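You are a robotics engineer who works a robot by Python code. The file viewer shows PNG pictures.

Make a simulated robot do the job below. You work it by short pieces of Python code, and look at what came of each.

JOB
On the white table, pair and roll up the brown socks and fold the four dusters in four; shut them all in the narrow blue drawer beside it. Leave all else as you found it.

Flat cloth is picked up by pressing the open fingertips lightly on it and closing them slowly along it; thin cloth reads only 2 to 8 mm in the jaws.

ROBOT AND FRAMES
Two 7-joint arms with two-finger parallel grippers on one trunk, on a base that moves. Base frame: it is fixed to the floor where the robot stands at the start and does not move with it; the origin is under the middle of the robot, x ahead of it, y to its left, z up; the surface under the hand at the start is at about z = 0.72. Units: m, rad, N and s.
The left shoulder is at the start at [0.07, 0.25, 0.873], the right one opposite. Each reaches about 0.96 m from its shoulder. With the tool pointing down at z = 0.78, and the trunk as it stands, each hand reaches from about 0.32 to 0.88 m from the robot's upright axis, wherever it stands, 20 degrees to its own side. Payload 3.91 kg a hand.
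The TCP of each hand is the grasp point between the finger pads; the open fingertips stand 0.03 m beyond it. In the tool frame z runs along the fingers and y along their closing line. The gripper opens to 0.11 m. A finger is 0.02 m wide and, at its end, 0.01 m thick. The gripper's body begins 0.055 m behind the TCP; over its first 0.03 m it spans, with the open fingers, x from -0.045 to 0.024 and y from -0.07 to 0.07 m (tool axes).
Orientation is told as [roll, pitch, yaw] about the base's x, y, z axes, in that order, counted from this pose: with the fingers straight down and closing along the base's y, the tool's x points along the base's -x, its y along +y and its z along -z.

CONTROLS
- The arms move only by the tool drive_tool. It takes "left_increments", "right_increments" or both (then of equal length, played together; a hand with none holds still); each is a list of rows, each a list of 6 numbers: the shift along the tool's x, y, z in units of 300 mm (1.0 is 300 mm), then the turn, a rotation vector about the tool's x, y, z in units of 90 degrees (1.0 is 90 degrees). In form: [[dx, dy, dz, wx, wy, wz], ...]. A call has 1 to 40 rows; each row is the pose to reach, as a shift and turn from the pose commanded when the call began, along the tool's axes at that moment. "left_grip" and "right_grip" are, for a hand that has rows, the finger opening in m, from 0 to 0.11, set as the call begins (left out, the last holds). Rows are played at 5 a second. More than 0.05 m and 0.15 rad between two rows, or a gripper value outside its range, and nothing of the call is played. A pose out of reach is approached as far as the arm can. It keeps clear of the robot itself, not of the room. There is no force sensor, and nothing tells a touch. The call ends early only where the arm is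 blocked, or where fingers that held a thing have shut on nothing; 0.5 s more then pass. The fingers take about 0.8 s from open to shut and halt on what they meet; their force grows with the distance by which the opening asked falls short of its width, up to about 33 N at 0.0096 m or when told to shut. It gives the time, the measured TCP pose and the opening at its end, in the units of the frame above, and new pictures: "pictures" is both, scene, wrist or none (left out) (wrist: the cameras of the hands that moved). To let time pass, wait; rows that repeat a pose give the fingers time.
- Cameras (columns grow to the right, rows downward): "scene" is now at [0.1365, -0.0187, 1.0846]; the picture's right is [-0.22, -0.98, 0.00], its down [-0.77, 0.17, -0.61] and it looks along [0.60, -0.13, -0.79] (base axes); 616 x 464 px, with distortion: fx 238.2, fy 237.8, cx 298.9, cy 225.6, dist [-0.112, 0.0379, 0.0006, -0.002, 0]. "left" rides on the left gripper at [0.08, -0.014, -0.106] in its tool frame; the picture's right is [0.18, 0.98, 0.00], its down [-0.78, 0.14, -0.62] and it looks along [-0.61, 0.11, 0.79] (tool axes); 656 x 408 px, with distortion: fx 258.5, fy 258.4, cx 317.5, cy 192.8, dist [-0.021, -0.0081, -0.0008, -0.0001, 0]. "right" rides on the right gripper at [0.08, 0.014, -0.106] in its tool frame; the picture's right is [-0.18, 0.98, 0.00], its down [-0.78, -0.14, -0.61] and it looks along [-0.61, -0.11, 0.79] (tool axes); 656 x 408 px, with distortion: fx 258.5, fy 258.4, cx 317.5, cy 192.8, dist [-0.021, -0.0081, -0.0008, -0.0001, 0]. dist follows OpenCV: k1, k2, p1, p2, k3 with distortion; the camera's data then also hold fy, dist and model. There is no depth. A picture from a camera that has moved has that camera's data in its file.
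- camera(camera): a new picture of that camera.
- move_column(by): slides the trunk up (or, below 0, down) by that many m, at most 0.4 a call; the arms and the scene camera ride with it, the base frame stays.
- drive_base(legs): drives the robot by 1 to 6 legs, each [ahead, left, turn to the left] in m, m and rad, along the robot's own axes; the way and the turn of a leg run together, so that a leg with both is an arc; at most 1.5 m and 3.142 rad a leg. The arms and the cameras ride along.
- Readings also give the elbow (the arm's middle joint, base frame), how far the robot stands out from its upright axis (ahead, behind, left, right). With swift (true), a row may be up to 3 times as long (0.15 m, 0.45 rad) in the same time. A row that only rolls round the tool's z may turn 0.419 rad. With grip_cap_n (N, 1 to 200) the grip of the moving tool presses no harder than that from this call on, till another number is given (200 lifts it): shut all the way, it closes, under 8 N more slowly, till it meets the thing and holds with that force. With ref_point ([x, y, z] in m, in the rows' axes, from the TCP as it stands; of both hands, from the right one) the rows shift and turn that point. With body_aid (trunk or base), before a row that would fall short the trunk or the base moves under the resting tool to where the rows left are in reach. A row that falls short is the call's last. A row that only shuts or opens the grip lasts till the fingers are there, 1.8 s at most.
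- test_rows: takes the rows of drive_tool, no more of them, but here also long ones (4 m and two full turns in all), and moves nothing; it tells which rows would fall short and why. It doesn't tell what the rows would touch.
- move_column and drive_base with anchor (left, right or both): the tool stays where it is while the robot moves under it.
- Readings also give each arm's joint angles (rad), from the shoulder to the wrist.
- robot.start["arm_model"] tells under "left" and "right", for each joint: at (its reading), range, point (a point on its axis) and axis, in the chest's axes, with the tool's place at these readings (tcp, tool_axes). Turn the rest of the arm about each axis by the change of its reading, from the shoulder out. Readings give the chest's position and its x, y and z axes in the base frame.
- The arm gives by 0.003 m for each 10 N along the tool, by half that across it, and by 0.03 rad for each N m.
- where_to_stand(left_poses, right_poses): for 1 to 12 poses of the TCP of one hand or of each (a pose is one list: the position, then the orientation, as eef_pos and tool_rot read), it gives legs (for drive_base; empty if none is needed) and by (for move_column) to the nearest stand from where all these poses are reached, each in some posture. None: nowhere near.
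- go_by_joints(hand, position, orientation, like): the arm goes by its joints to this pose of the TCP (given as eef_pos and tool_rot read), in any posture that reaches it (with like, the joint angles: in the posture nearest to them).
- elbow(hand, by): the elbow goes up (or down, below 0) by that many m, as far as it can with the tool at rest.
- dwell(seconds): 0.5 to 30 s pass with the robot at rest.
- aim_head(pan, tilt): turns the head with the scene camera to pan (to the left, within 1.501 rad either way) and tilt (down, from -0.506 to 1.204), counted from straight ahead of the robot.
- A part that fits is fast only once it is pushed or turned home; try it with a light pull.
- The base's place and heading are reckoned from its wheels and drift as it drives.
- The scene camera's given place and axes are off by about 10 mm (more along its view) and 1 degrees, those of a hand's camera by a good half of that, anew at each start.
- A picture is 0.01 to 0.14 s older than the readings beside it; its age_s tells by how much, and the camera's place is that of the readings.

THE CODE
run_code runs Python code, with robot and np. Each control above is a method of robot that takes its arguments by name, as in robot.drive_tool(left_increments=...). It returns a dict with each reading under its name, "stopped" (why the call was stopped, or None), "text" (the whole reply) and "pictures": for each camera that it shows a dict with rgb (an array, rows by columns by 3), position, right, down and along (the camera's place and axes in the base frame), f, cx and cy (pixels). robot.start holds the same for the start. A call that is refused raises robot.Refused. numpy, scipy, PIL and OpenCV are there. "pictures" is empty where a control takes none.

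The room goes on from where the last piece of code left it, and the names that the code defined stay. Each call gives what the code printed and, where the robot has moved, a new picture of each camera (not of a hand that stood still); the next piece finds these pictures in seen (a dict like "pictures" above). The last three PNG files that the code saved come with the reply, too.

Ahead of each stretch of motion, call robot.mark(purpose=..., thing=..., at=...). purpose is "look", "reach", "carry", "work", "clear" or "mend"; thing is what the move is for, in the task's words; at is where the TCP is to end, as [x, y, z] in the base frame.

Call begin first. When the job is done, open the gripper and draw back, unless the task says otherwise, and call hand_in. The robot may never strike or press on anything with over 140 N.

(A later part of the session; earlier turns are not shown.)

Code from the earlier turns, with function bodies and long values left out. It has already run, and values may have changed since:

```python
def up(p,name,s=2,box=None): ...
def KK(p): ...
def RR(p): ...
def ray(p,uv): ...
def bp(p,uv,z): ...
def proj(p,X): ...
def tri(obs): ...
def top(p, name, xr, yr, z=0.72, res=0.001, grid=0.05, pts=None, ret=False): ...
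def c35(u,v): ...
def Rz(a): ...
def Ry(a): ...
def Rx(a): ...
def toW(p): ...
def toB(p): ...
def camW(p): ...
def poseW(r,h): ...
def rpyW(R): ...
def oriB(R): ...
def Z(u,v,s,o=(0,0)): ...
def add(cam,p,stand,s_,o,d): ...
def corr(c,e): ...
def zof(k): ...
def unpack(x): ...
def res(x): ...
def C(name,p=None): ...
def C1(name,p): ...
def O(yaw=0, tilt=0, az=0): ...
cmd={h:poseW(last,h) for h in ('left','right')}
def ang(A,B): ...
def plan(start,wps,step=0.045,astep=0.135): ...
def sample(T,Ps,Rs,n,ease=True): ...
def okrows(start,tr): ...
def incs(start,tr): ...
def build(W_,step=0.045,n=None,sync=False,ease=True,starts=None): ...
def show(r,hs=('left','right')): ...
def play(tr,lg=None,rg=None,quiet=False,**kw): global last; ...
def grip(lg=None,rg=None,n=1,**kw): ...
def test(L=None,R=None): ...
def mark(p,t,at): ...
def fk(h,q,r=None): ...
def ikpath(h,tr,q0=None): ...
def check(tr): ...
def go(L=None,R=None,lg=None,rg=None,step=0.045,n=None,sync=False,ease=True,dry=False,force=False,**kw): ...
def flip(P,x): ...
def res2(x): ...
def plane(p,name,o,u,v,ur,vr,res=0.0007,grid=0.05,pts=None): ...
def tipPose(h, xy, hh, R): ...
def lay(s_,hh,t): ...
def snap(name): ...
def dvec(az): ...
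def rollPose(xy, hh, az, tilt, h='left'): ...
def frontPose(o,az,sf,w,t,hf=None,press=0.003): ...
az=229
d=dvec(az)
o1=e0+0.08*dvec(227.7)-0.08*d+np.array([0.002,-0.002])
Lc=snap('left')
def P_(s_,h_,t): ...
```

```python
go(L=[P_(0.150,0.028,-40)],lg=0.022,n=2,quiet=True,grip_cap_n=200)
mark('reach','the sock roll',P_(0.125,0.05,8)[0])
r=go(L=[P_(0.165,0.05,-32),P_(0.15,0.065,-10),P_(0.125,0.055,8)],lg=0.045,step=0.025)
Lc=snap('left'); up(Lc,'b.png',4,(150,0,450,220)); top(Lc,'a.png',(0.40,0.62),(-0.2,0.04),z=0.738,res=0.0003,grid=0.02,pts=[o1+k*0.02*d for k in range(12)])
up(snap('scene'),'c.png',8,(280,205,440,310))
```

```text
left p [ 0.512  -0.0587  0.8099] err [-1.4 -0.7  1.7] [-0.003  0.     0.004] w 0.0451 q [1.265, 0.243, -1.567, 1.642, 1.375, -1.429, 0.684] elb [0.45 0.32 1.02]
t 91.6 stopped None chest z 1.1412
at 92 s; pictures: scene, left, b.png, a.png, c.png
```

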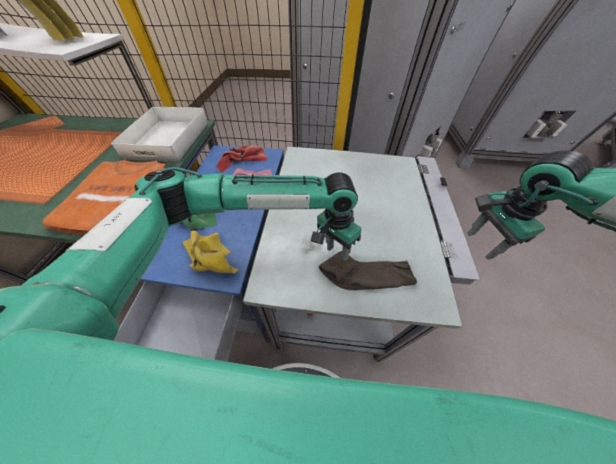

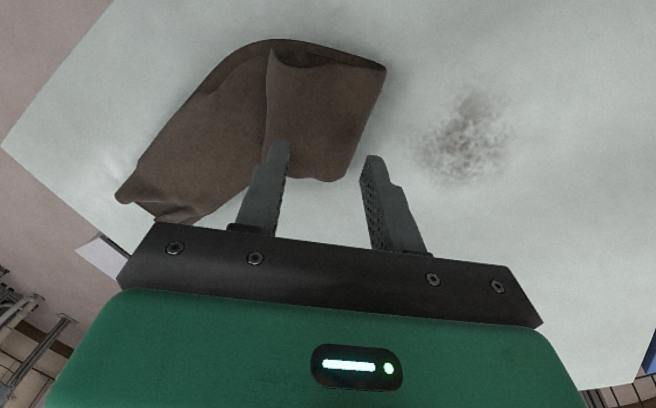

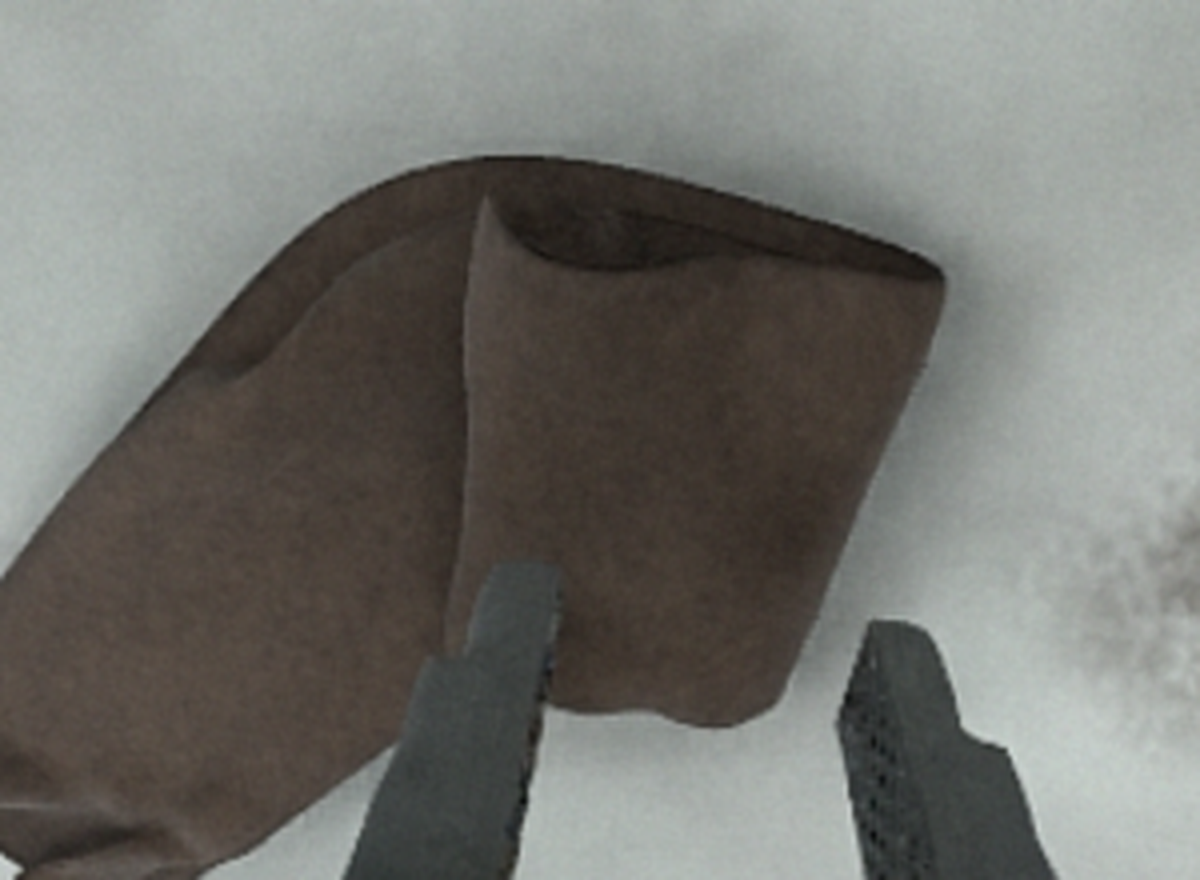

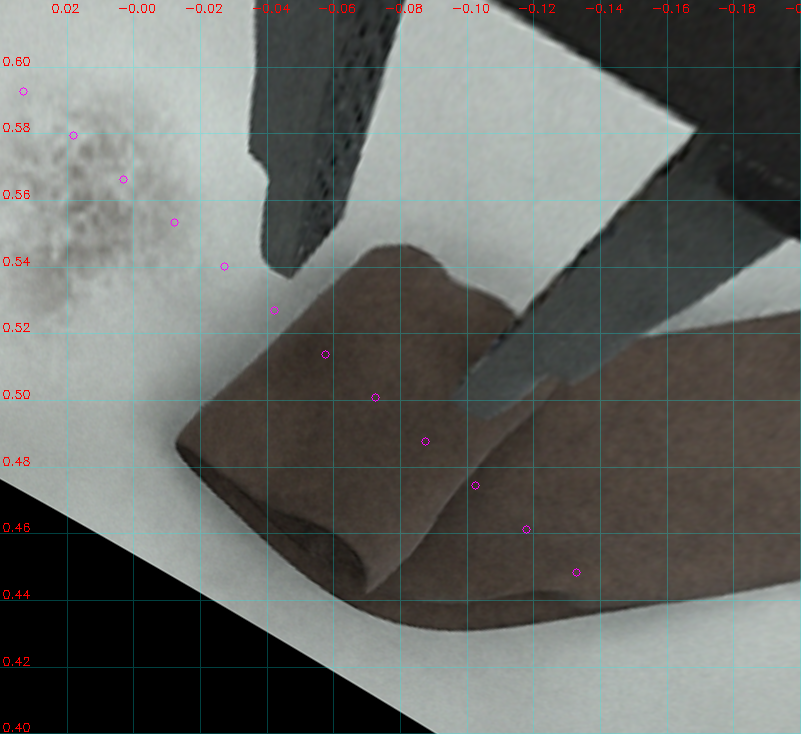

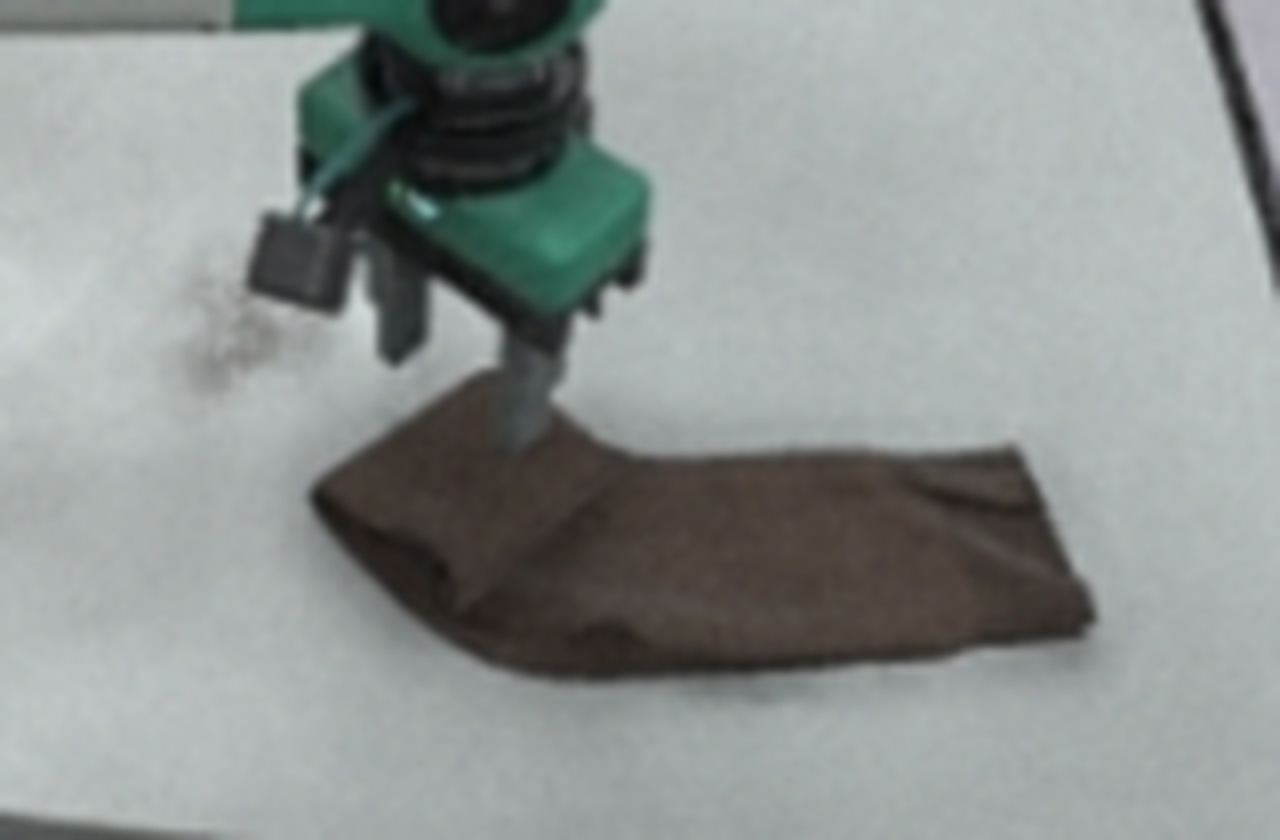

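```python
def pinchRoll(o,az,nose,bite,th,w0=None):
    # nose: place of the roll's back along az from o; th: squeezed thickness under the front finger
    sf=nose+bite; w0=w0 or bite+0.006; c=sf-w0/2
    def tl(w): return float(np.degrees(np.arcsin(min(0.6,th/(w+0.009)))))
    w1=0.6*w0; w2=0.012
    go(L=[(*frontPose(o,az,sf,w0,tl(w0),hf=th+0.02),0.02),(*frontPose(o,az,sf,w0,tl(w0),hf=th-0.0015),0.009)],lg=w0)
    go(L=[frontPose(o,az,c+w1/2+0.001,w1,tl(w1),hf=th-0.0012)],lg=w1,n=1,grip_cap_n=20,quiet=True)
    go(L=[frontPose(o,az,c+w2/2+0.001,w2,tl(w2),hf=th-0.0012)],lg=w2,n=2,ease=False,quiet=True)
    grip(lg=0.0)
    return o+c*dvec(az),tl(w2)
o2=o1+0.007*np.array([-0.755,0.656])
mark('reach','the sock roll',P_(0.122,0.005,12)[0])
c,t0=pinchRoll(o2,az,0.105,0.038,0.0098)
up(snap('left'),'a.png',5,(200,30,450,230))
def flipPath(c,az0,az1,adir,travel,t0,t1,H,hend):
    dd=dvec(adir); out=[]
    for f,hh,ft in ((0.06,0.55*H,0.15),(0.32,H,0.5),(0.7,0.85*H+0.0*hend,0.82),(1.0,hend,1.0)):
        out.append(rollPose(c+f*travel*dd,hh,az0+(az1-az0)*min(1,f*1.1),t0+(t1-t0)*ft))
    return out
Wf=flipPath(c,229,274,248,0.068,t0,-35,0.048,0.024)
tr=go(L=Wf,step=0.012,dry=True)
```

```text
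left p [ 0.5099 -0.0506  0.7602] err [-1.5 -1.   3. ] [-0.002 -0.001 -0.001] w 0.0451 q [1.183, 0.264, -1.585, 1.599, 1.342, -1.356, 0.614] elb [0.43 0.33 0.99]
t 93.0 stopped None chest z 1.1414
left p [ 0.5149 -0.0452  0.759 ] err [-1.1 -1.   3.2] [-0.006  0.003 -0.001] w 0.0078 q [1.086, 0.326, -1.457, 1.517, 1.569, -1.288, 0.379] elb [0.41 0.36 0.96]
t 95.4 stopped None chest z 1.1413
13 every row is in reach
at 96 s; pictures: scene, left, a.png
```

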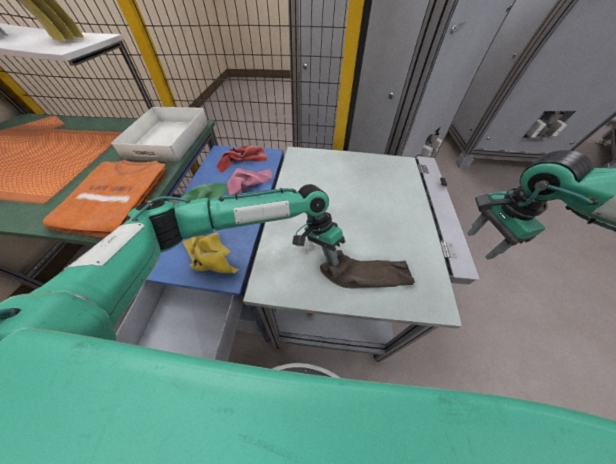

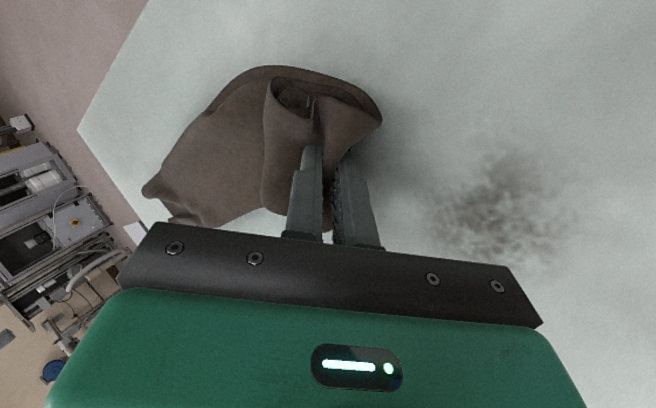

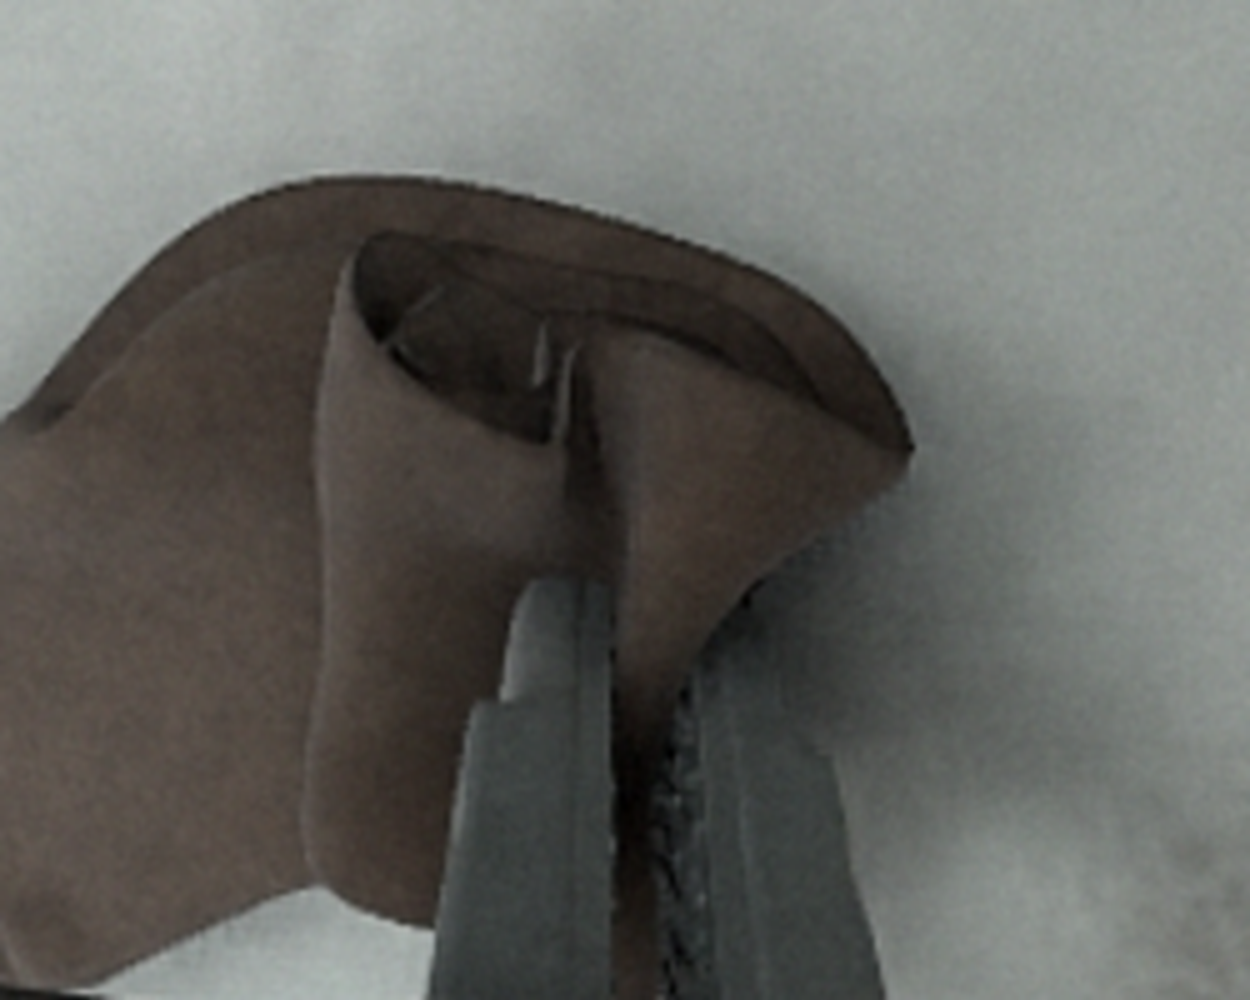

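```python
mark('work','roll up the brown socks',Wf[-1][0])
play(tr)
up(snap('left'),'a.png',5,(200,30,450,230)); up(snap('scene'),'c.png',8,(280,205,440,310))
```

```text
left p [ 0.4818 -0.1335  0.774 ] err [-1.9  0.2  1.9] [-0.007 -0.    -0.004] w 0.0067 q [1.302, -0.297, -1.838, 1.126, 1.395, -1.897, 1.545] elb [0.43 0.11 1.04]
t 99.3 stopped None chest z 1.1411
at 99 s; pictures: scene, left, a.png, c.png
```

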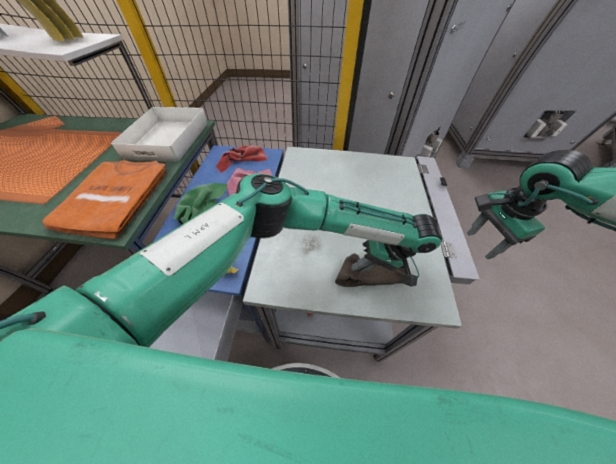

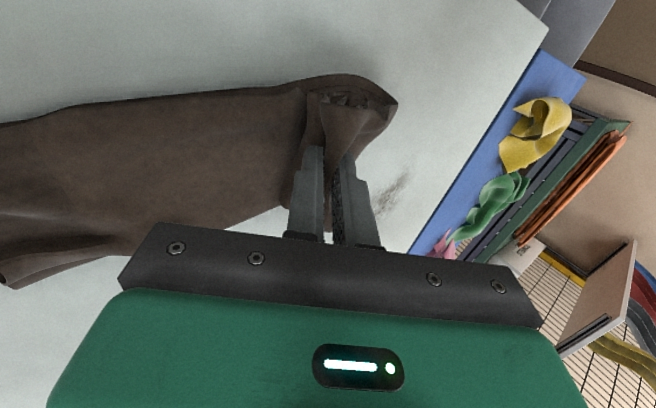

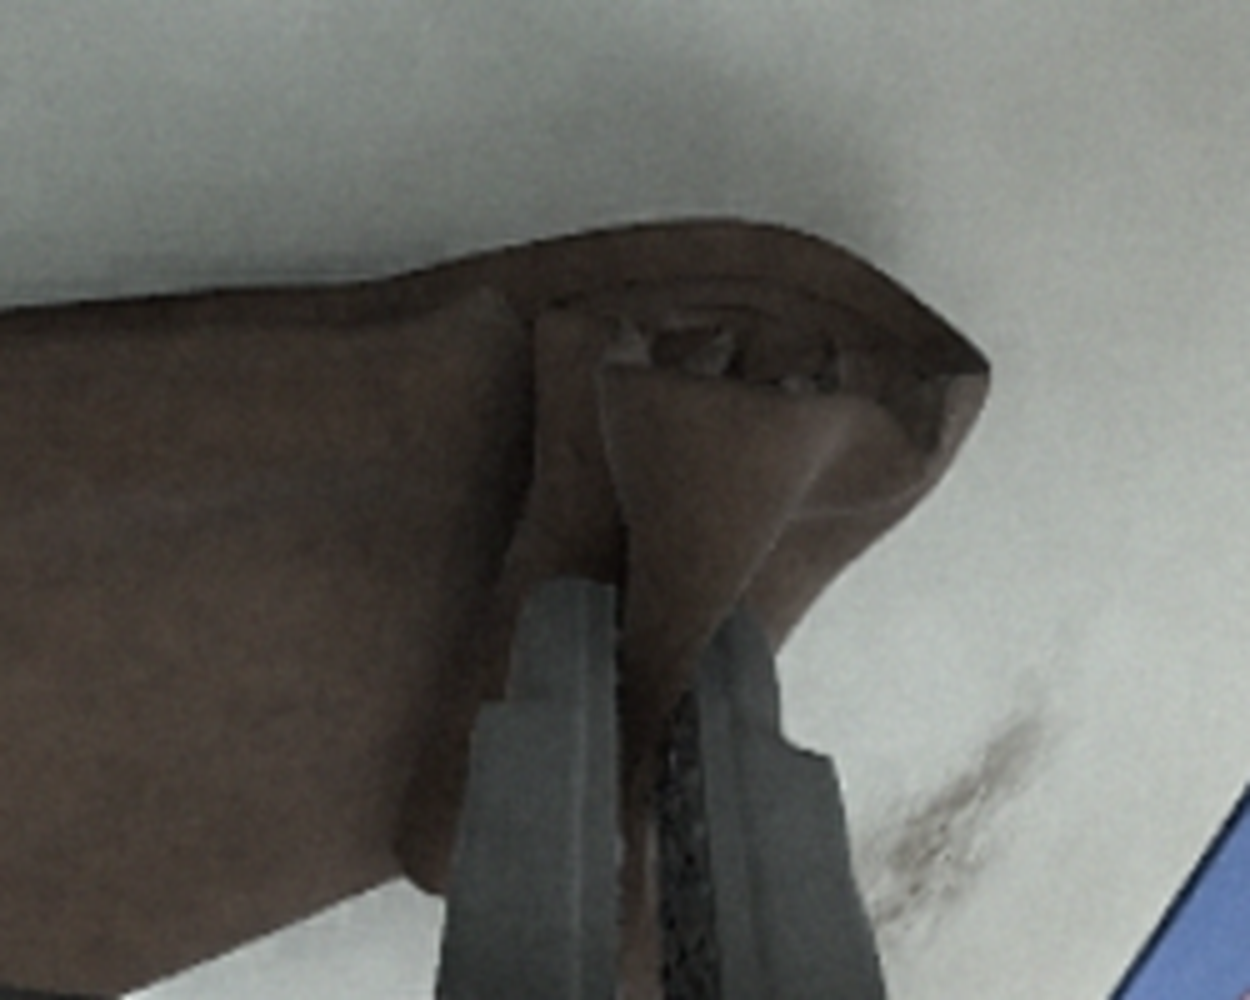

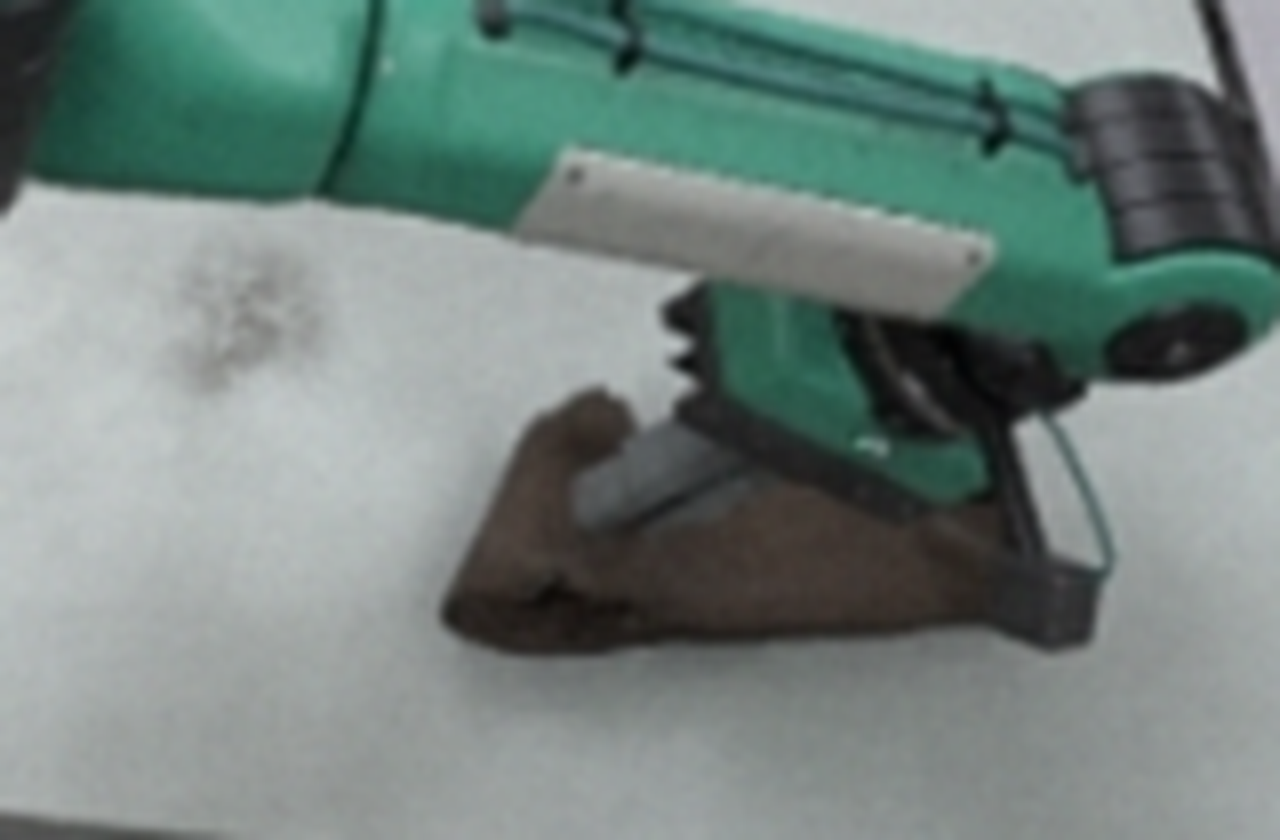

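```python
c1=c+0.068*dvec(248); az=274; d=dvec(az)
mark('work','roll up the brown socks',rollPose(c1+0.024*d,0.022,az,-35)[0])
go(L=[rollPose(c1+0.012*d,0.027,az,-35),rollPose(c1+0.024*d,0.022,az,-35)],step=0.008)
up(snap('left'),'a.png',5,(200,30,450,230)); up(snap('scene'),'c.png',8,(280,205,440,310))
```

```text
left p [ 0.4836 -0.1588  0.7715] err [-1.8 -1.1  1.4] [-0.006  0.003 -0.004] w 0.0067 q [1.285, -0.37, -1.838, 1.011, 1.384, -1.899, 1.501] elb [0.42 0.08 1.03]
t 100.6 stopped None chest z 1.1411
at 101 s; pictures: scene, left, a.png, c.png
```

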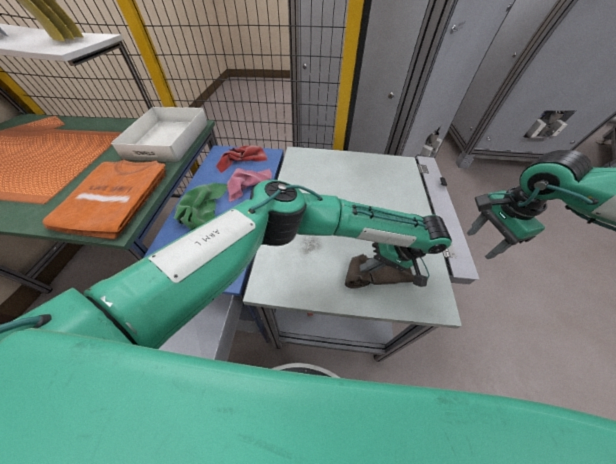

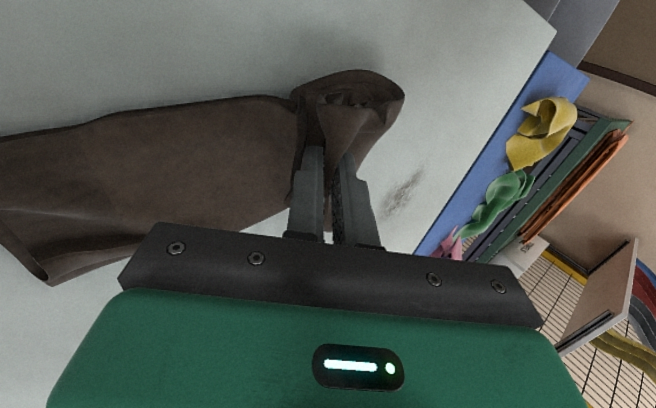

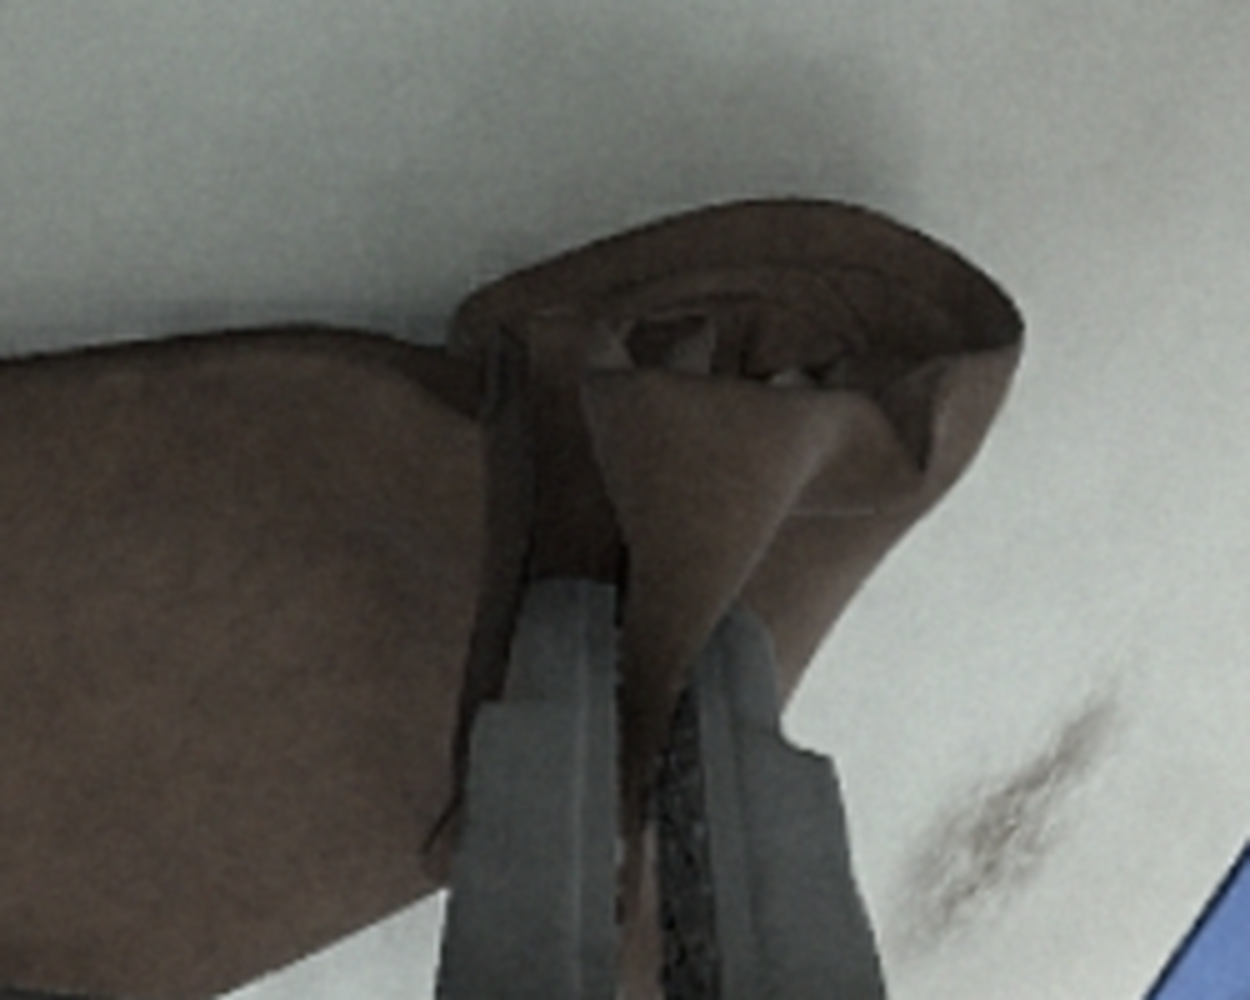

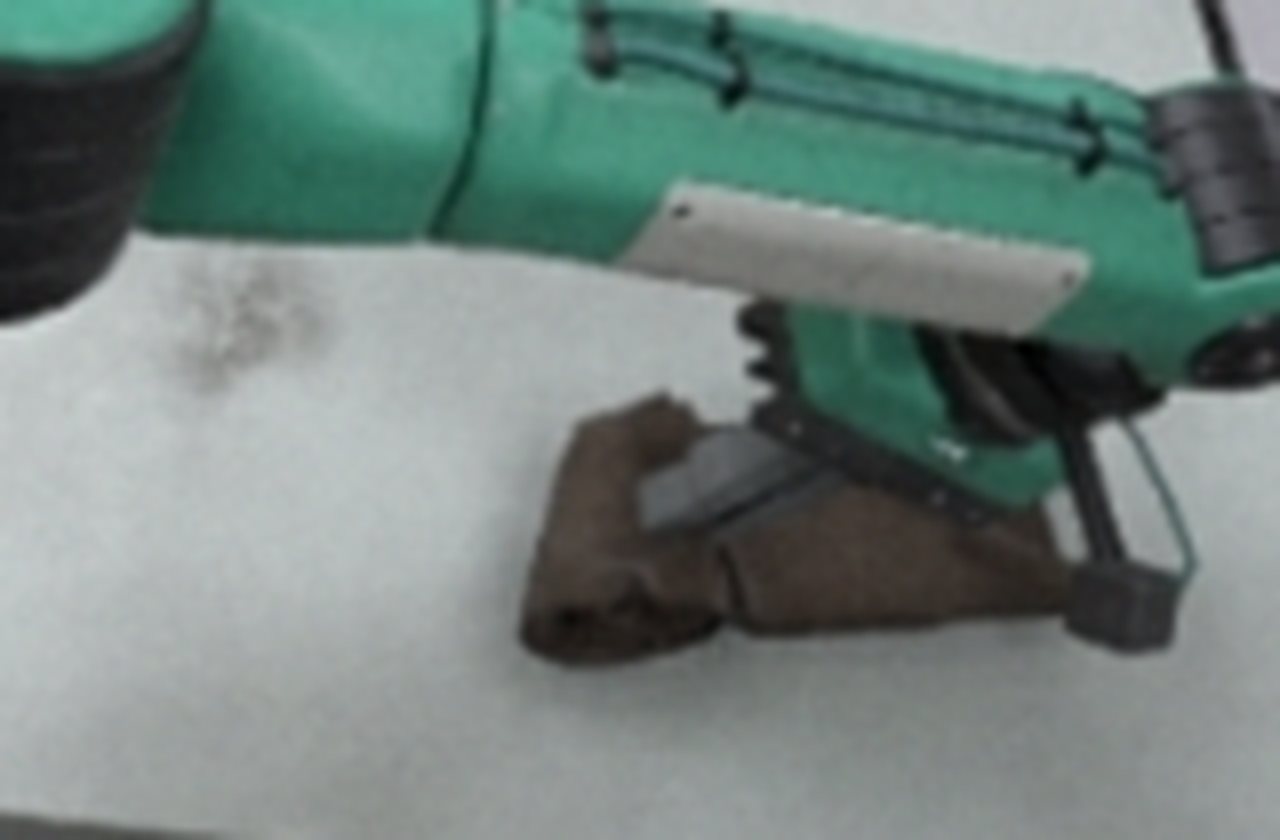

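```python
mark('mend','roll up the brown socks',rollPose(c1-0.008*d,0.04,az,-35)[0])
go(L=[rollPose(c1+0.004*d,0.026,az,-35),rollPose(c1-0.010*d,0.04,az,-35)],step=0.008)
up(snap('left'),'a.png',5,(200,30,450,230)); up(snap('scene'),'c.png',8,(280,205,440,310))
```

```text
left p [ 0.4813 -0.1248  0.7896] err [-1.7 -1.   1.5] [-0.006  0.001 -0.004] w 0.0067 q [1.365, -0.276, -1.871, 1.183, 1.471, -1.876, 1.569] elb [0.44 0.12 1.06]
t 103.2 stopped None chest z 1.1415
at 103 s; pictures: scene, left, a.png, c.png
```

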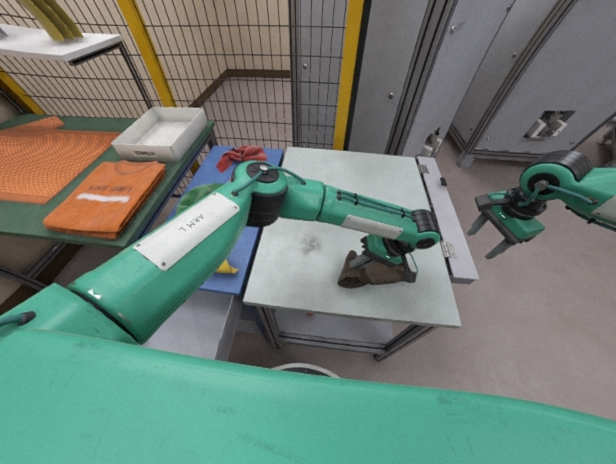

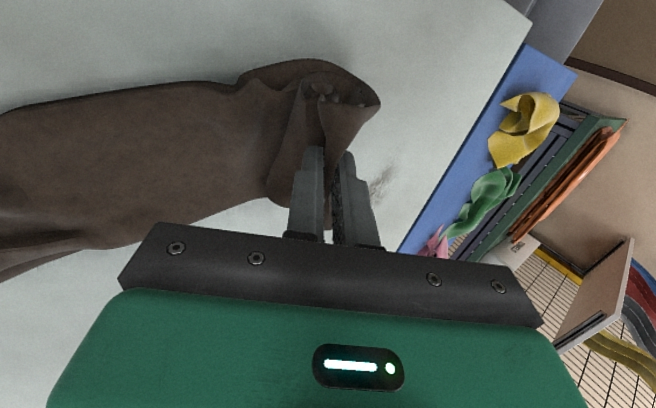

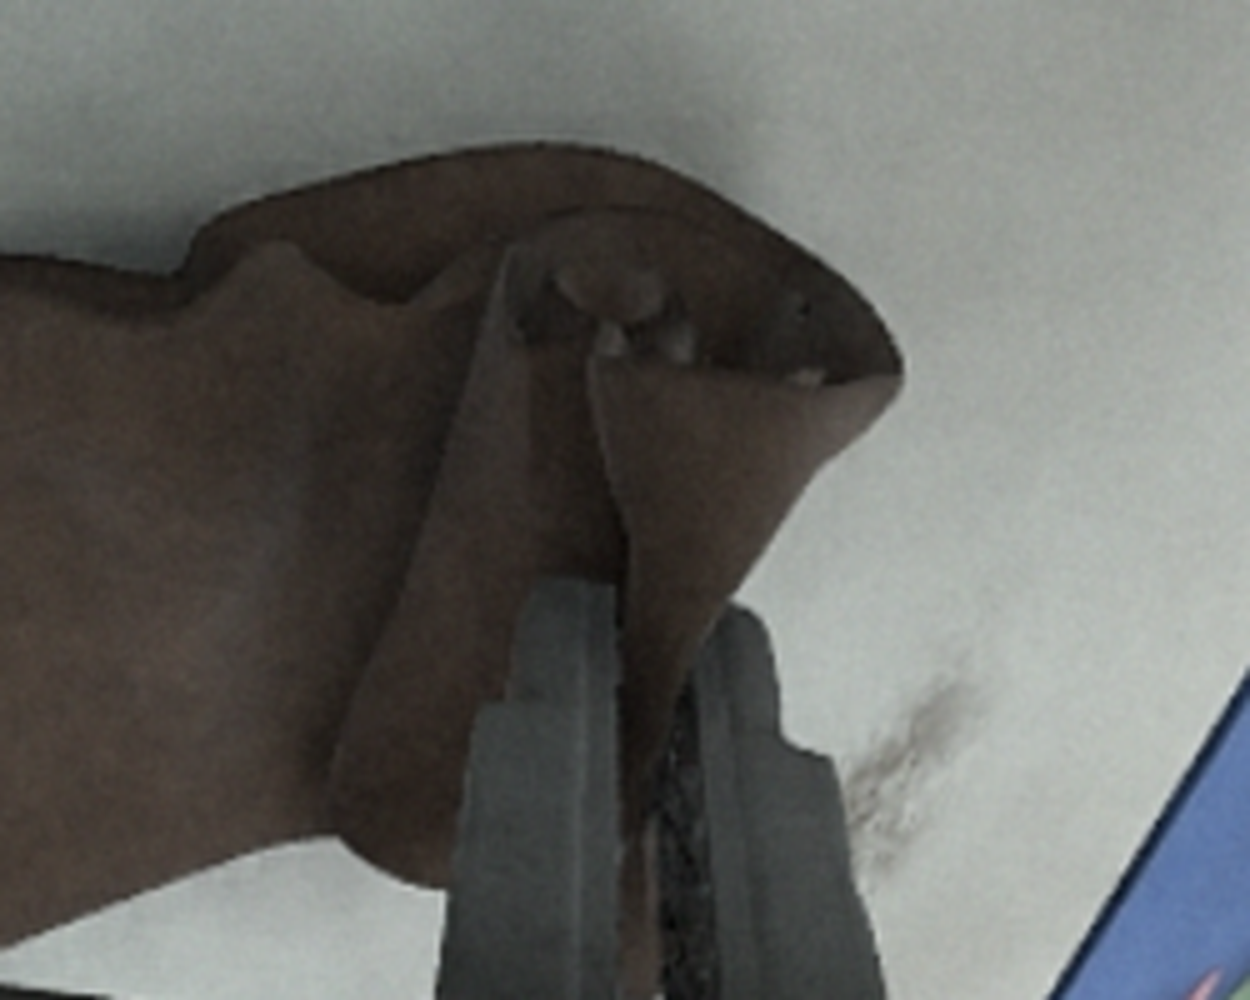

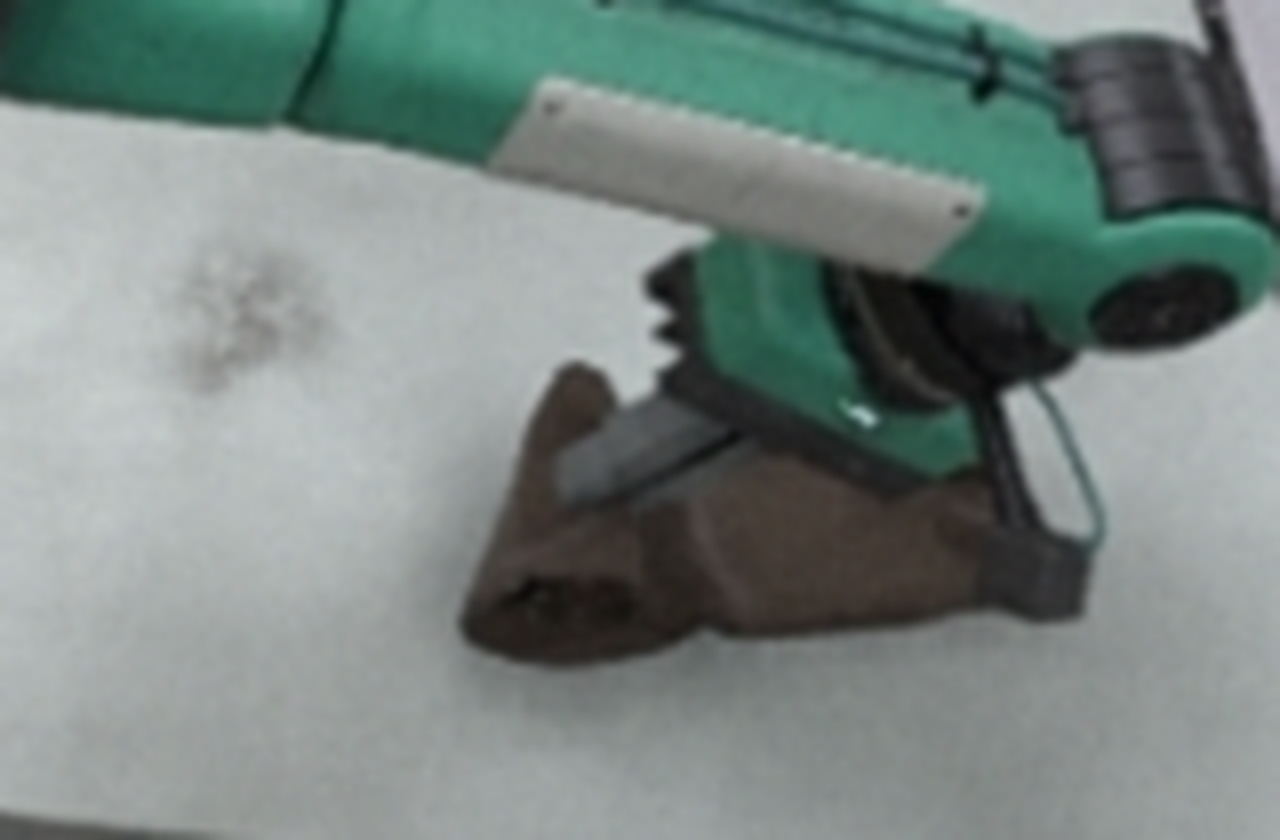

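```python
mark('work','roll up the brown socks',rollPose(c1+0.03*d,0.036,az,-35)[0])
go(L=[rollPose(c1+0.012*d,0.043,az,-35),rollPose(c1+0.032*d,0.037,az,-35)],step=0.008)
up(snap('left'),'a.png',5,(200,30,450,230)); up(snap('scene'),'c.png',8,(280,205,440,310))
```

```text
left p [ 0.4842 -0.1667  0.7869] err [-1.7 -1.   1.8] [-0.006  0.003 -0.004] w 0.0067 q [1.335, -0.394, -1.868, 1.002, 1.454, -1.887, 1.504] elb [0.42 0.08 1.05]
t 104.8 stopped None chest z 1.1415
at 107 s; pictures: scene, left, a.png, c.png
```

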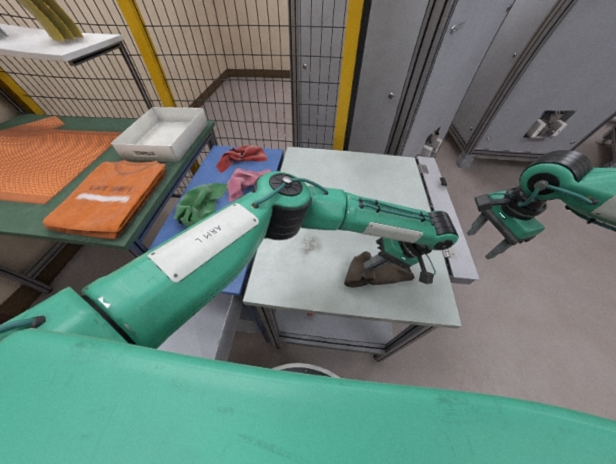

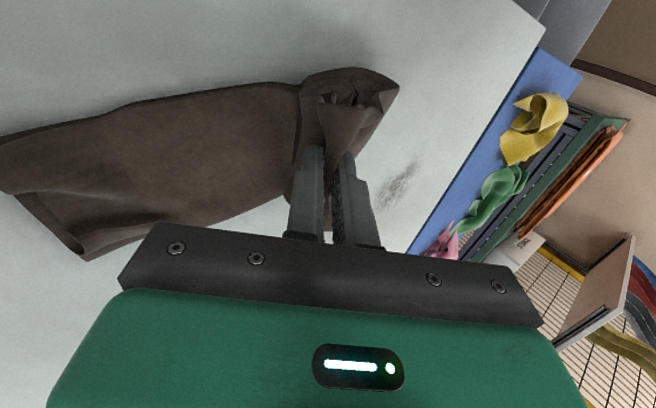

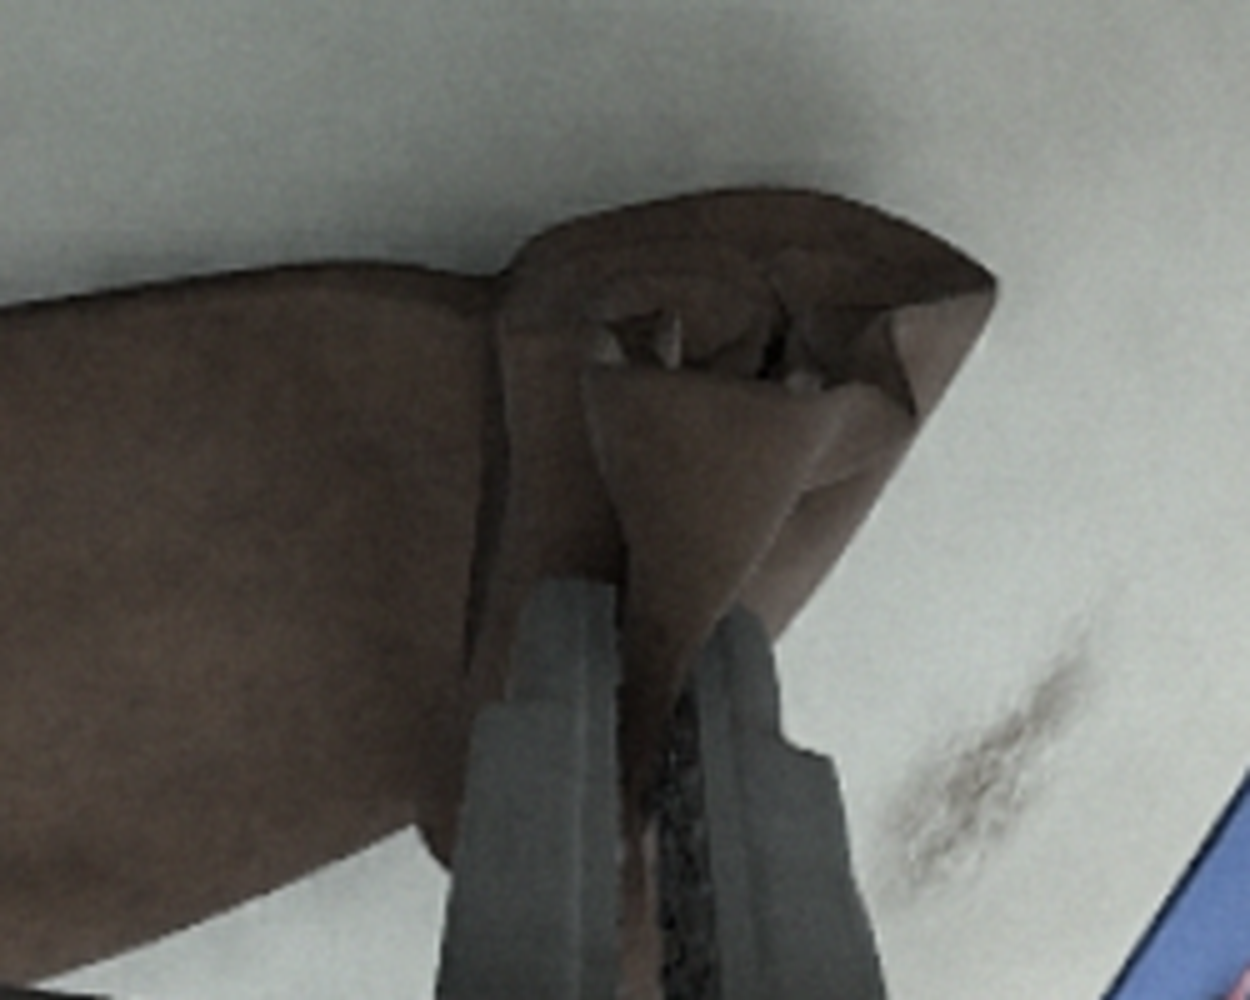

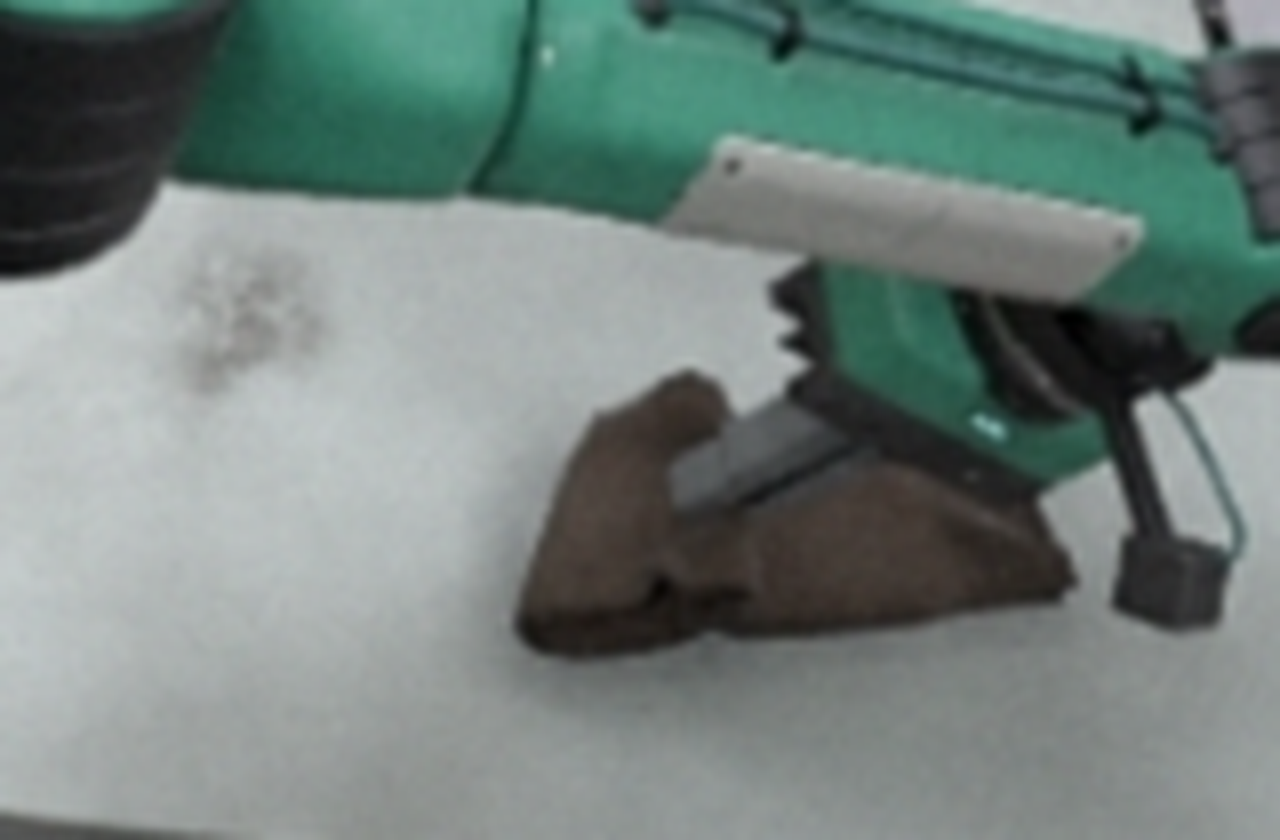

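```python
Lc=snap('left'); Sc=snap('scene'); tip=cmd['left'][0]+0.03*cmd['left'][1][:,2]
for nm,a,b in (('foot',(500,330),(750,590)),('U',(583,372),(690,585)),('nose',(997,285),(520,630)),('far foot',(425,840),(730,420))):
    X,e=tri([(Lc,Z(*a,5,(200,30))),(Sc,Z(*b,8,(280,205)))]); print(nm,'ahead',round((X-tip)[:2]@d,3),'side',round((X-tip)[0],3),'h',round(X[2]-0.72,3),e)
def gam(p,name,s_,box,g=0.6):
    im=(255*(p['rgb']/255.)**g).astype(np.uint8); x0,y0,x1,y1=box; sub=im[y0:y1,x0:x1].astype(float); lo,hi=np.percentile(sub,1),np.percentile(sub,60)*1.15
    up(np.clip((sub-lo)/(hi-lo)*255,0,255).astype(np.uint8),name,s_)
def avg(name,n=4):
    ps=[robot.camera(camera=name)['pictures'][name] for i in range(n)]; q=dict(ps[-1]); q['rgb']=np.mean([p['rgb'] for p in ps],0).round().astype(np.uint8); return C(name,q)
La=avg('left'); gam(La,'a.png',9,(270,55,410,170)); Sa=avg('scene'); gam(Sa,'b.png',14,(335,240,425,295))
for b,t in ((0.03,-45),(-0.04,-50),(-0.08,-60),(-0.13,-65)):
    print(b,t,end=' '); go(L=[rollPose(c1+b*d,0.045,az,t)],dry=True)
```

```text
foot ahead 0.014 side -0.032 h 0.026 [array([1. , 5.9]), array([0.1, 1.1])]
U ahead -0.004 side -0.025 h 0.016 [array([0.4, 2.6]), array([0. , 0.5])]
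nose ahead -0.067 side -0.046 h 0.022 [array([-0.1, -5. ]), array([-0.1, -1.2])]
far foot ahead 0.016 side 0.04 h 0.024 [array([-0.2,  3.3]), array([-0.3,  0.7])]
0.03 -45 3 left hand would fall short: row 2, 3 (row 2: joint 2, 6 at its end (1 is at the shoulder); short by 0.003 m and 0.07 rad; no clear posture reaches the last pose from here; it does with the base 0.0 m ahead and -0.1 to the left; it does with the tool turned by [-0.244, -0.087, 0.0] rad about the base axes; with body_aid the robot looks for a place from which the rows are in reach)
-0.04 -50 3 every row is in reach
-0.08 -60 5 every row is in reach
-0.13 -65 6 every row is in reach
at 107 s; pictures: scene, a.png, b.png
```

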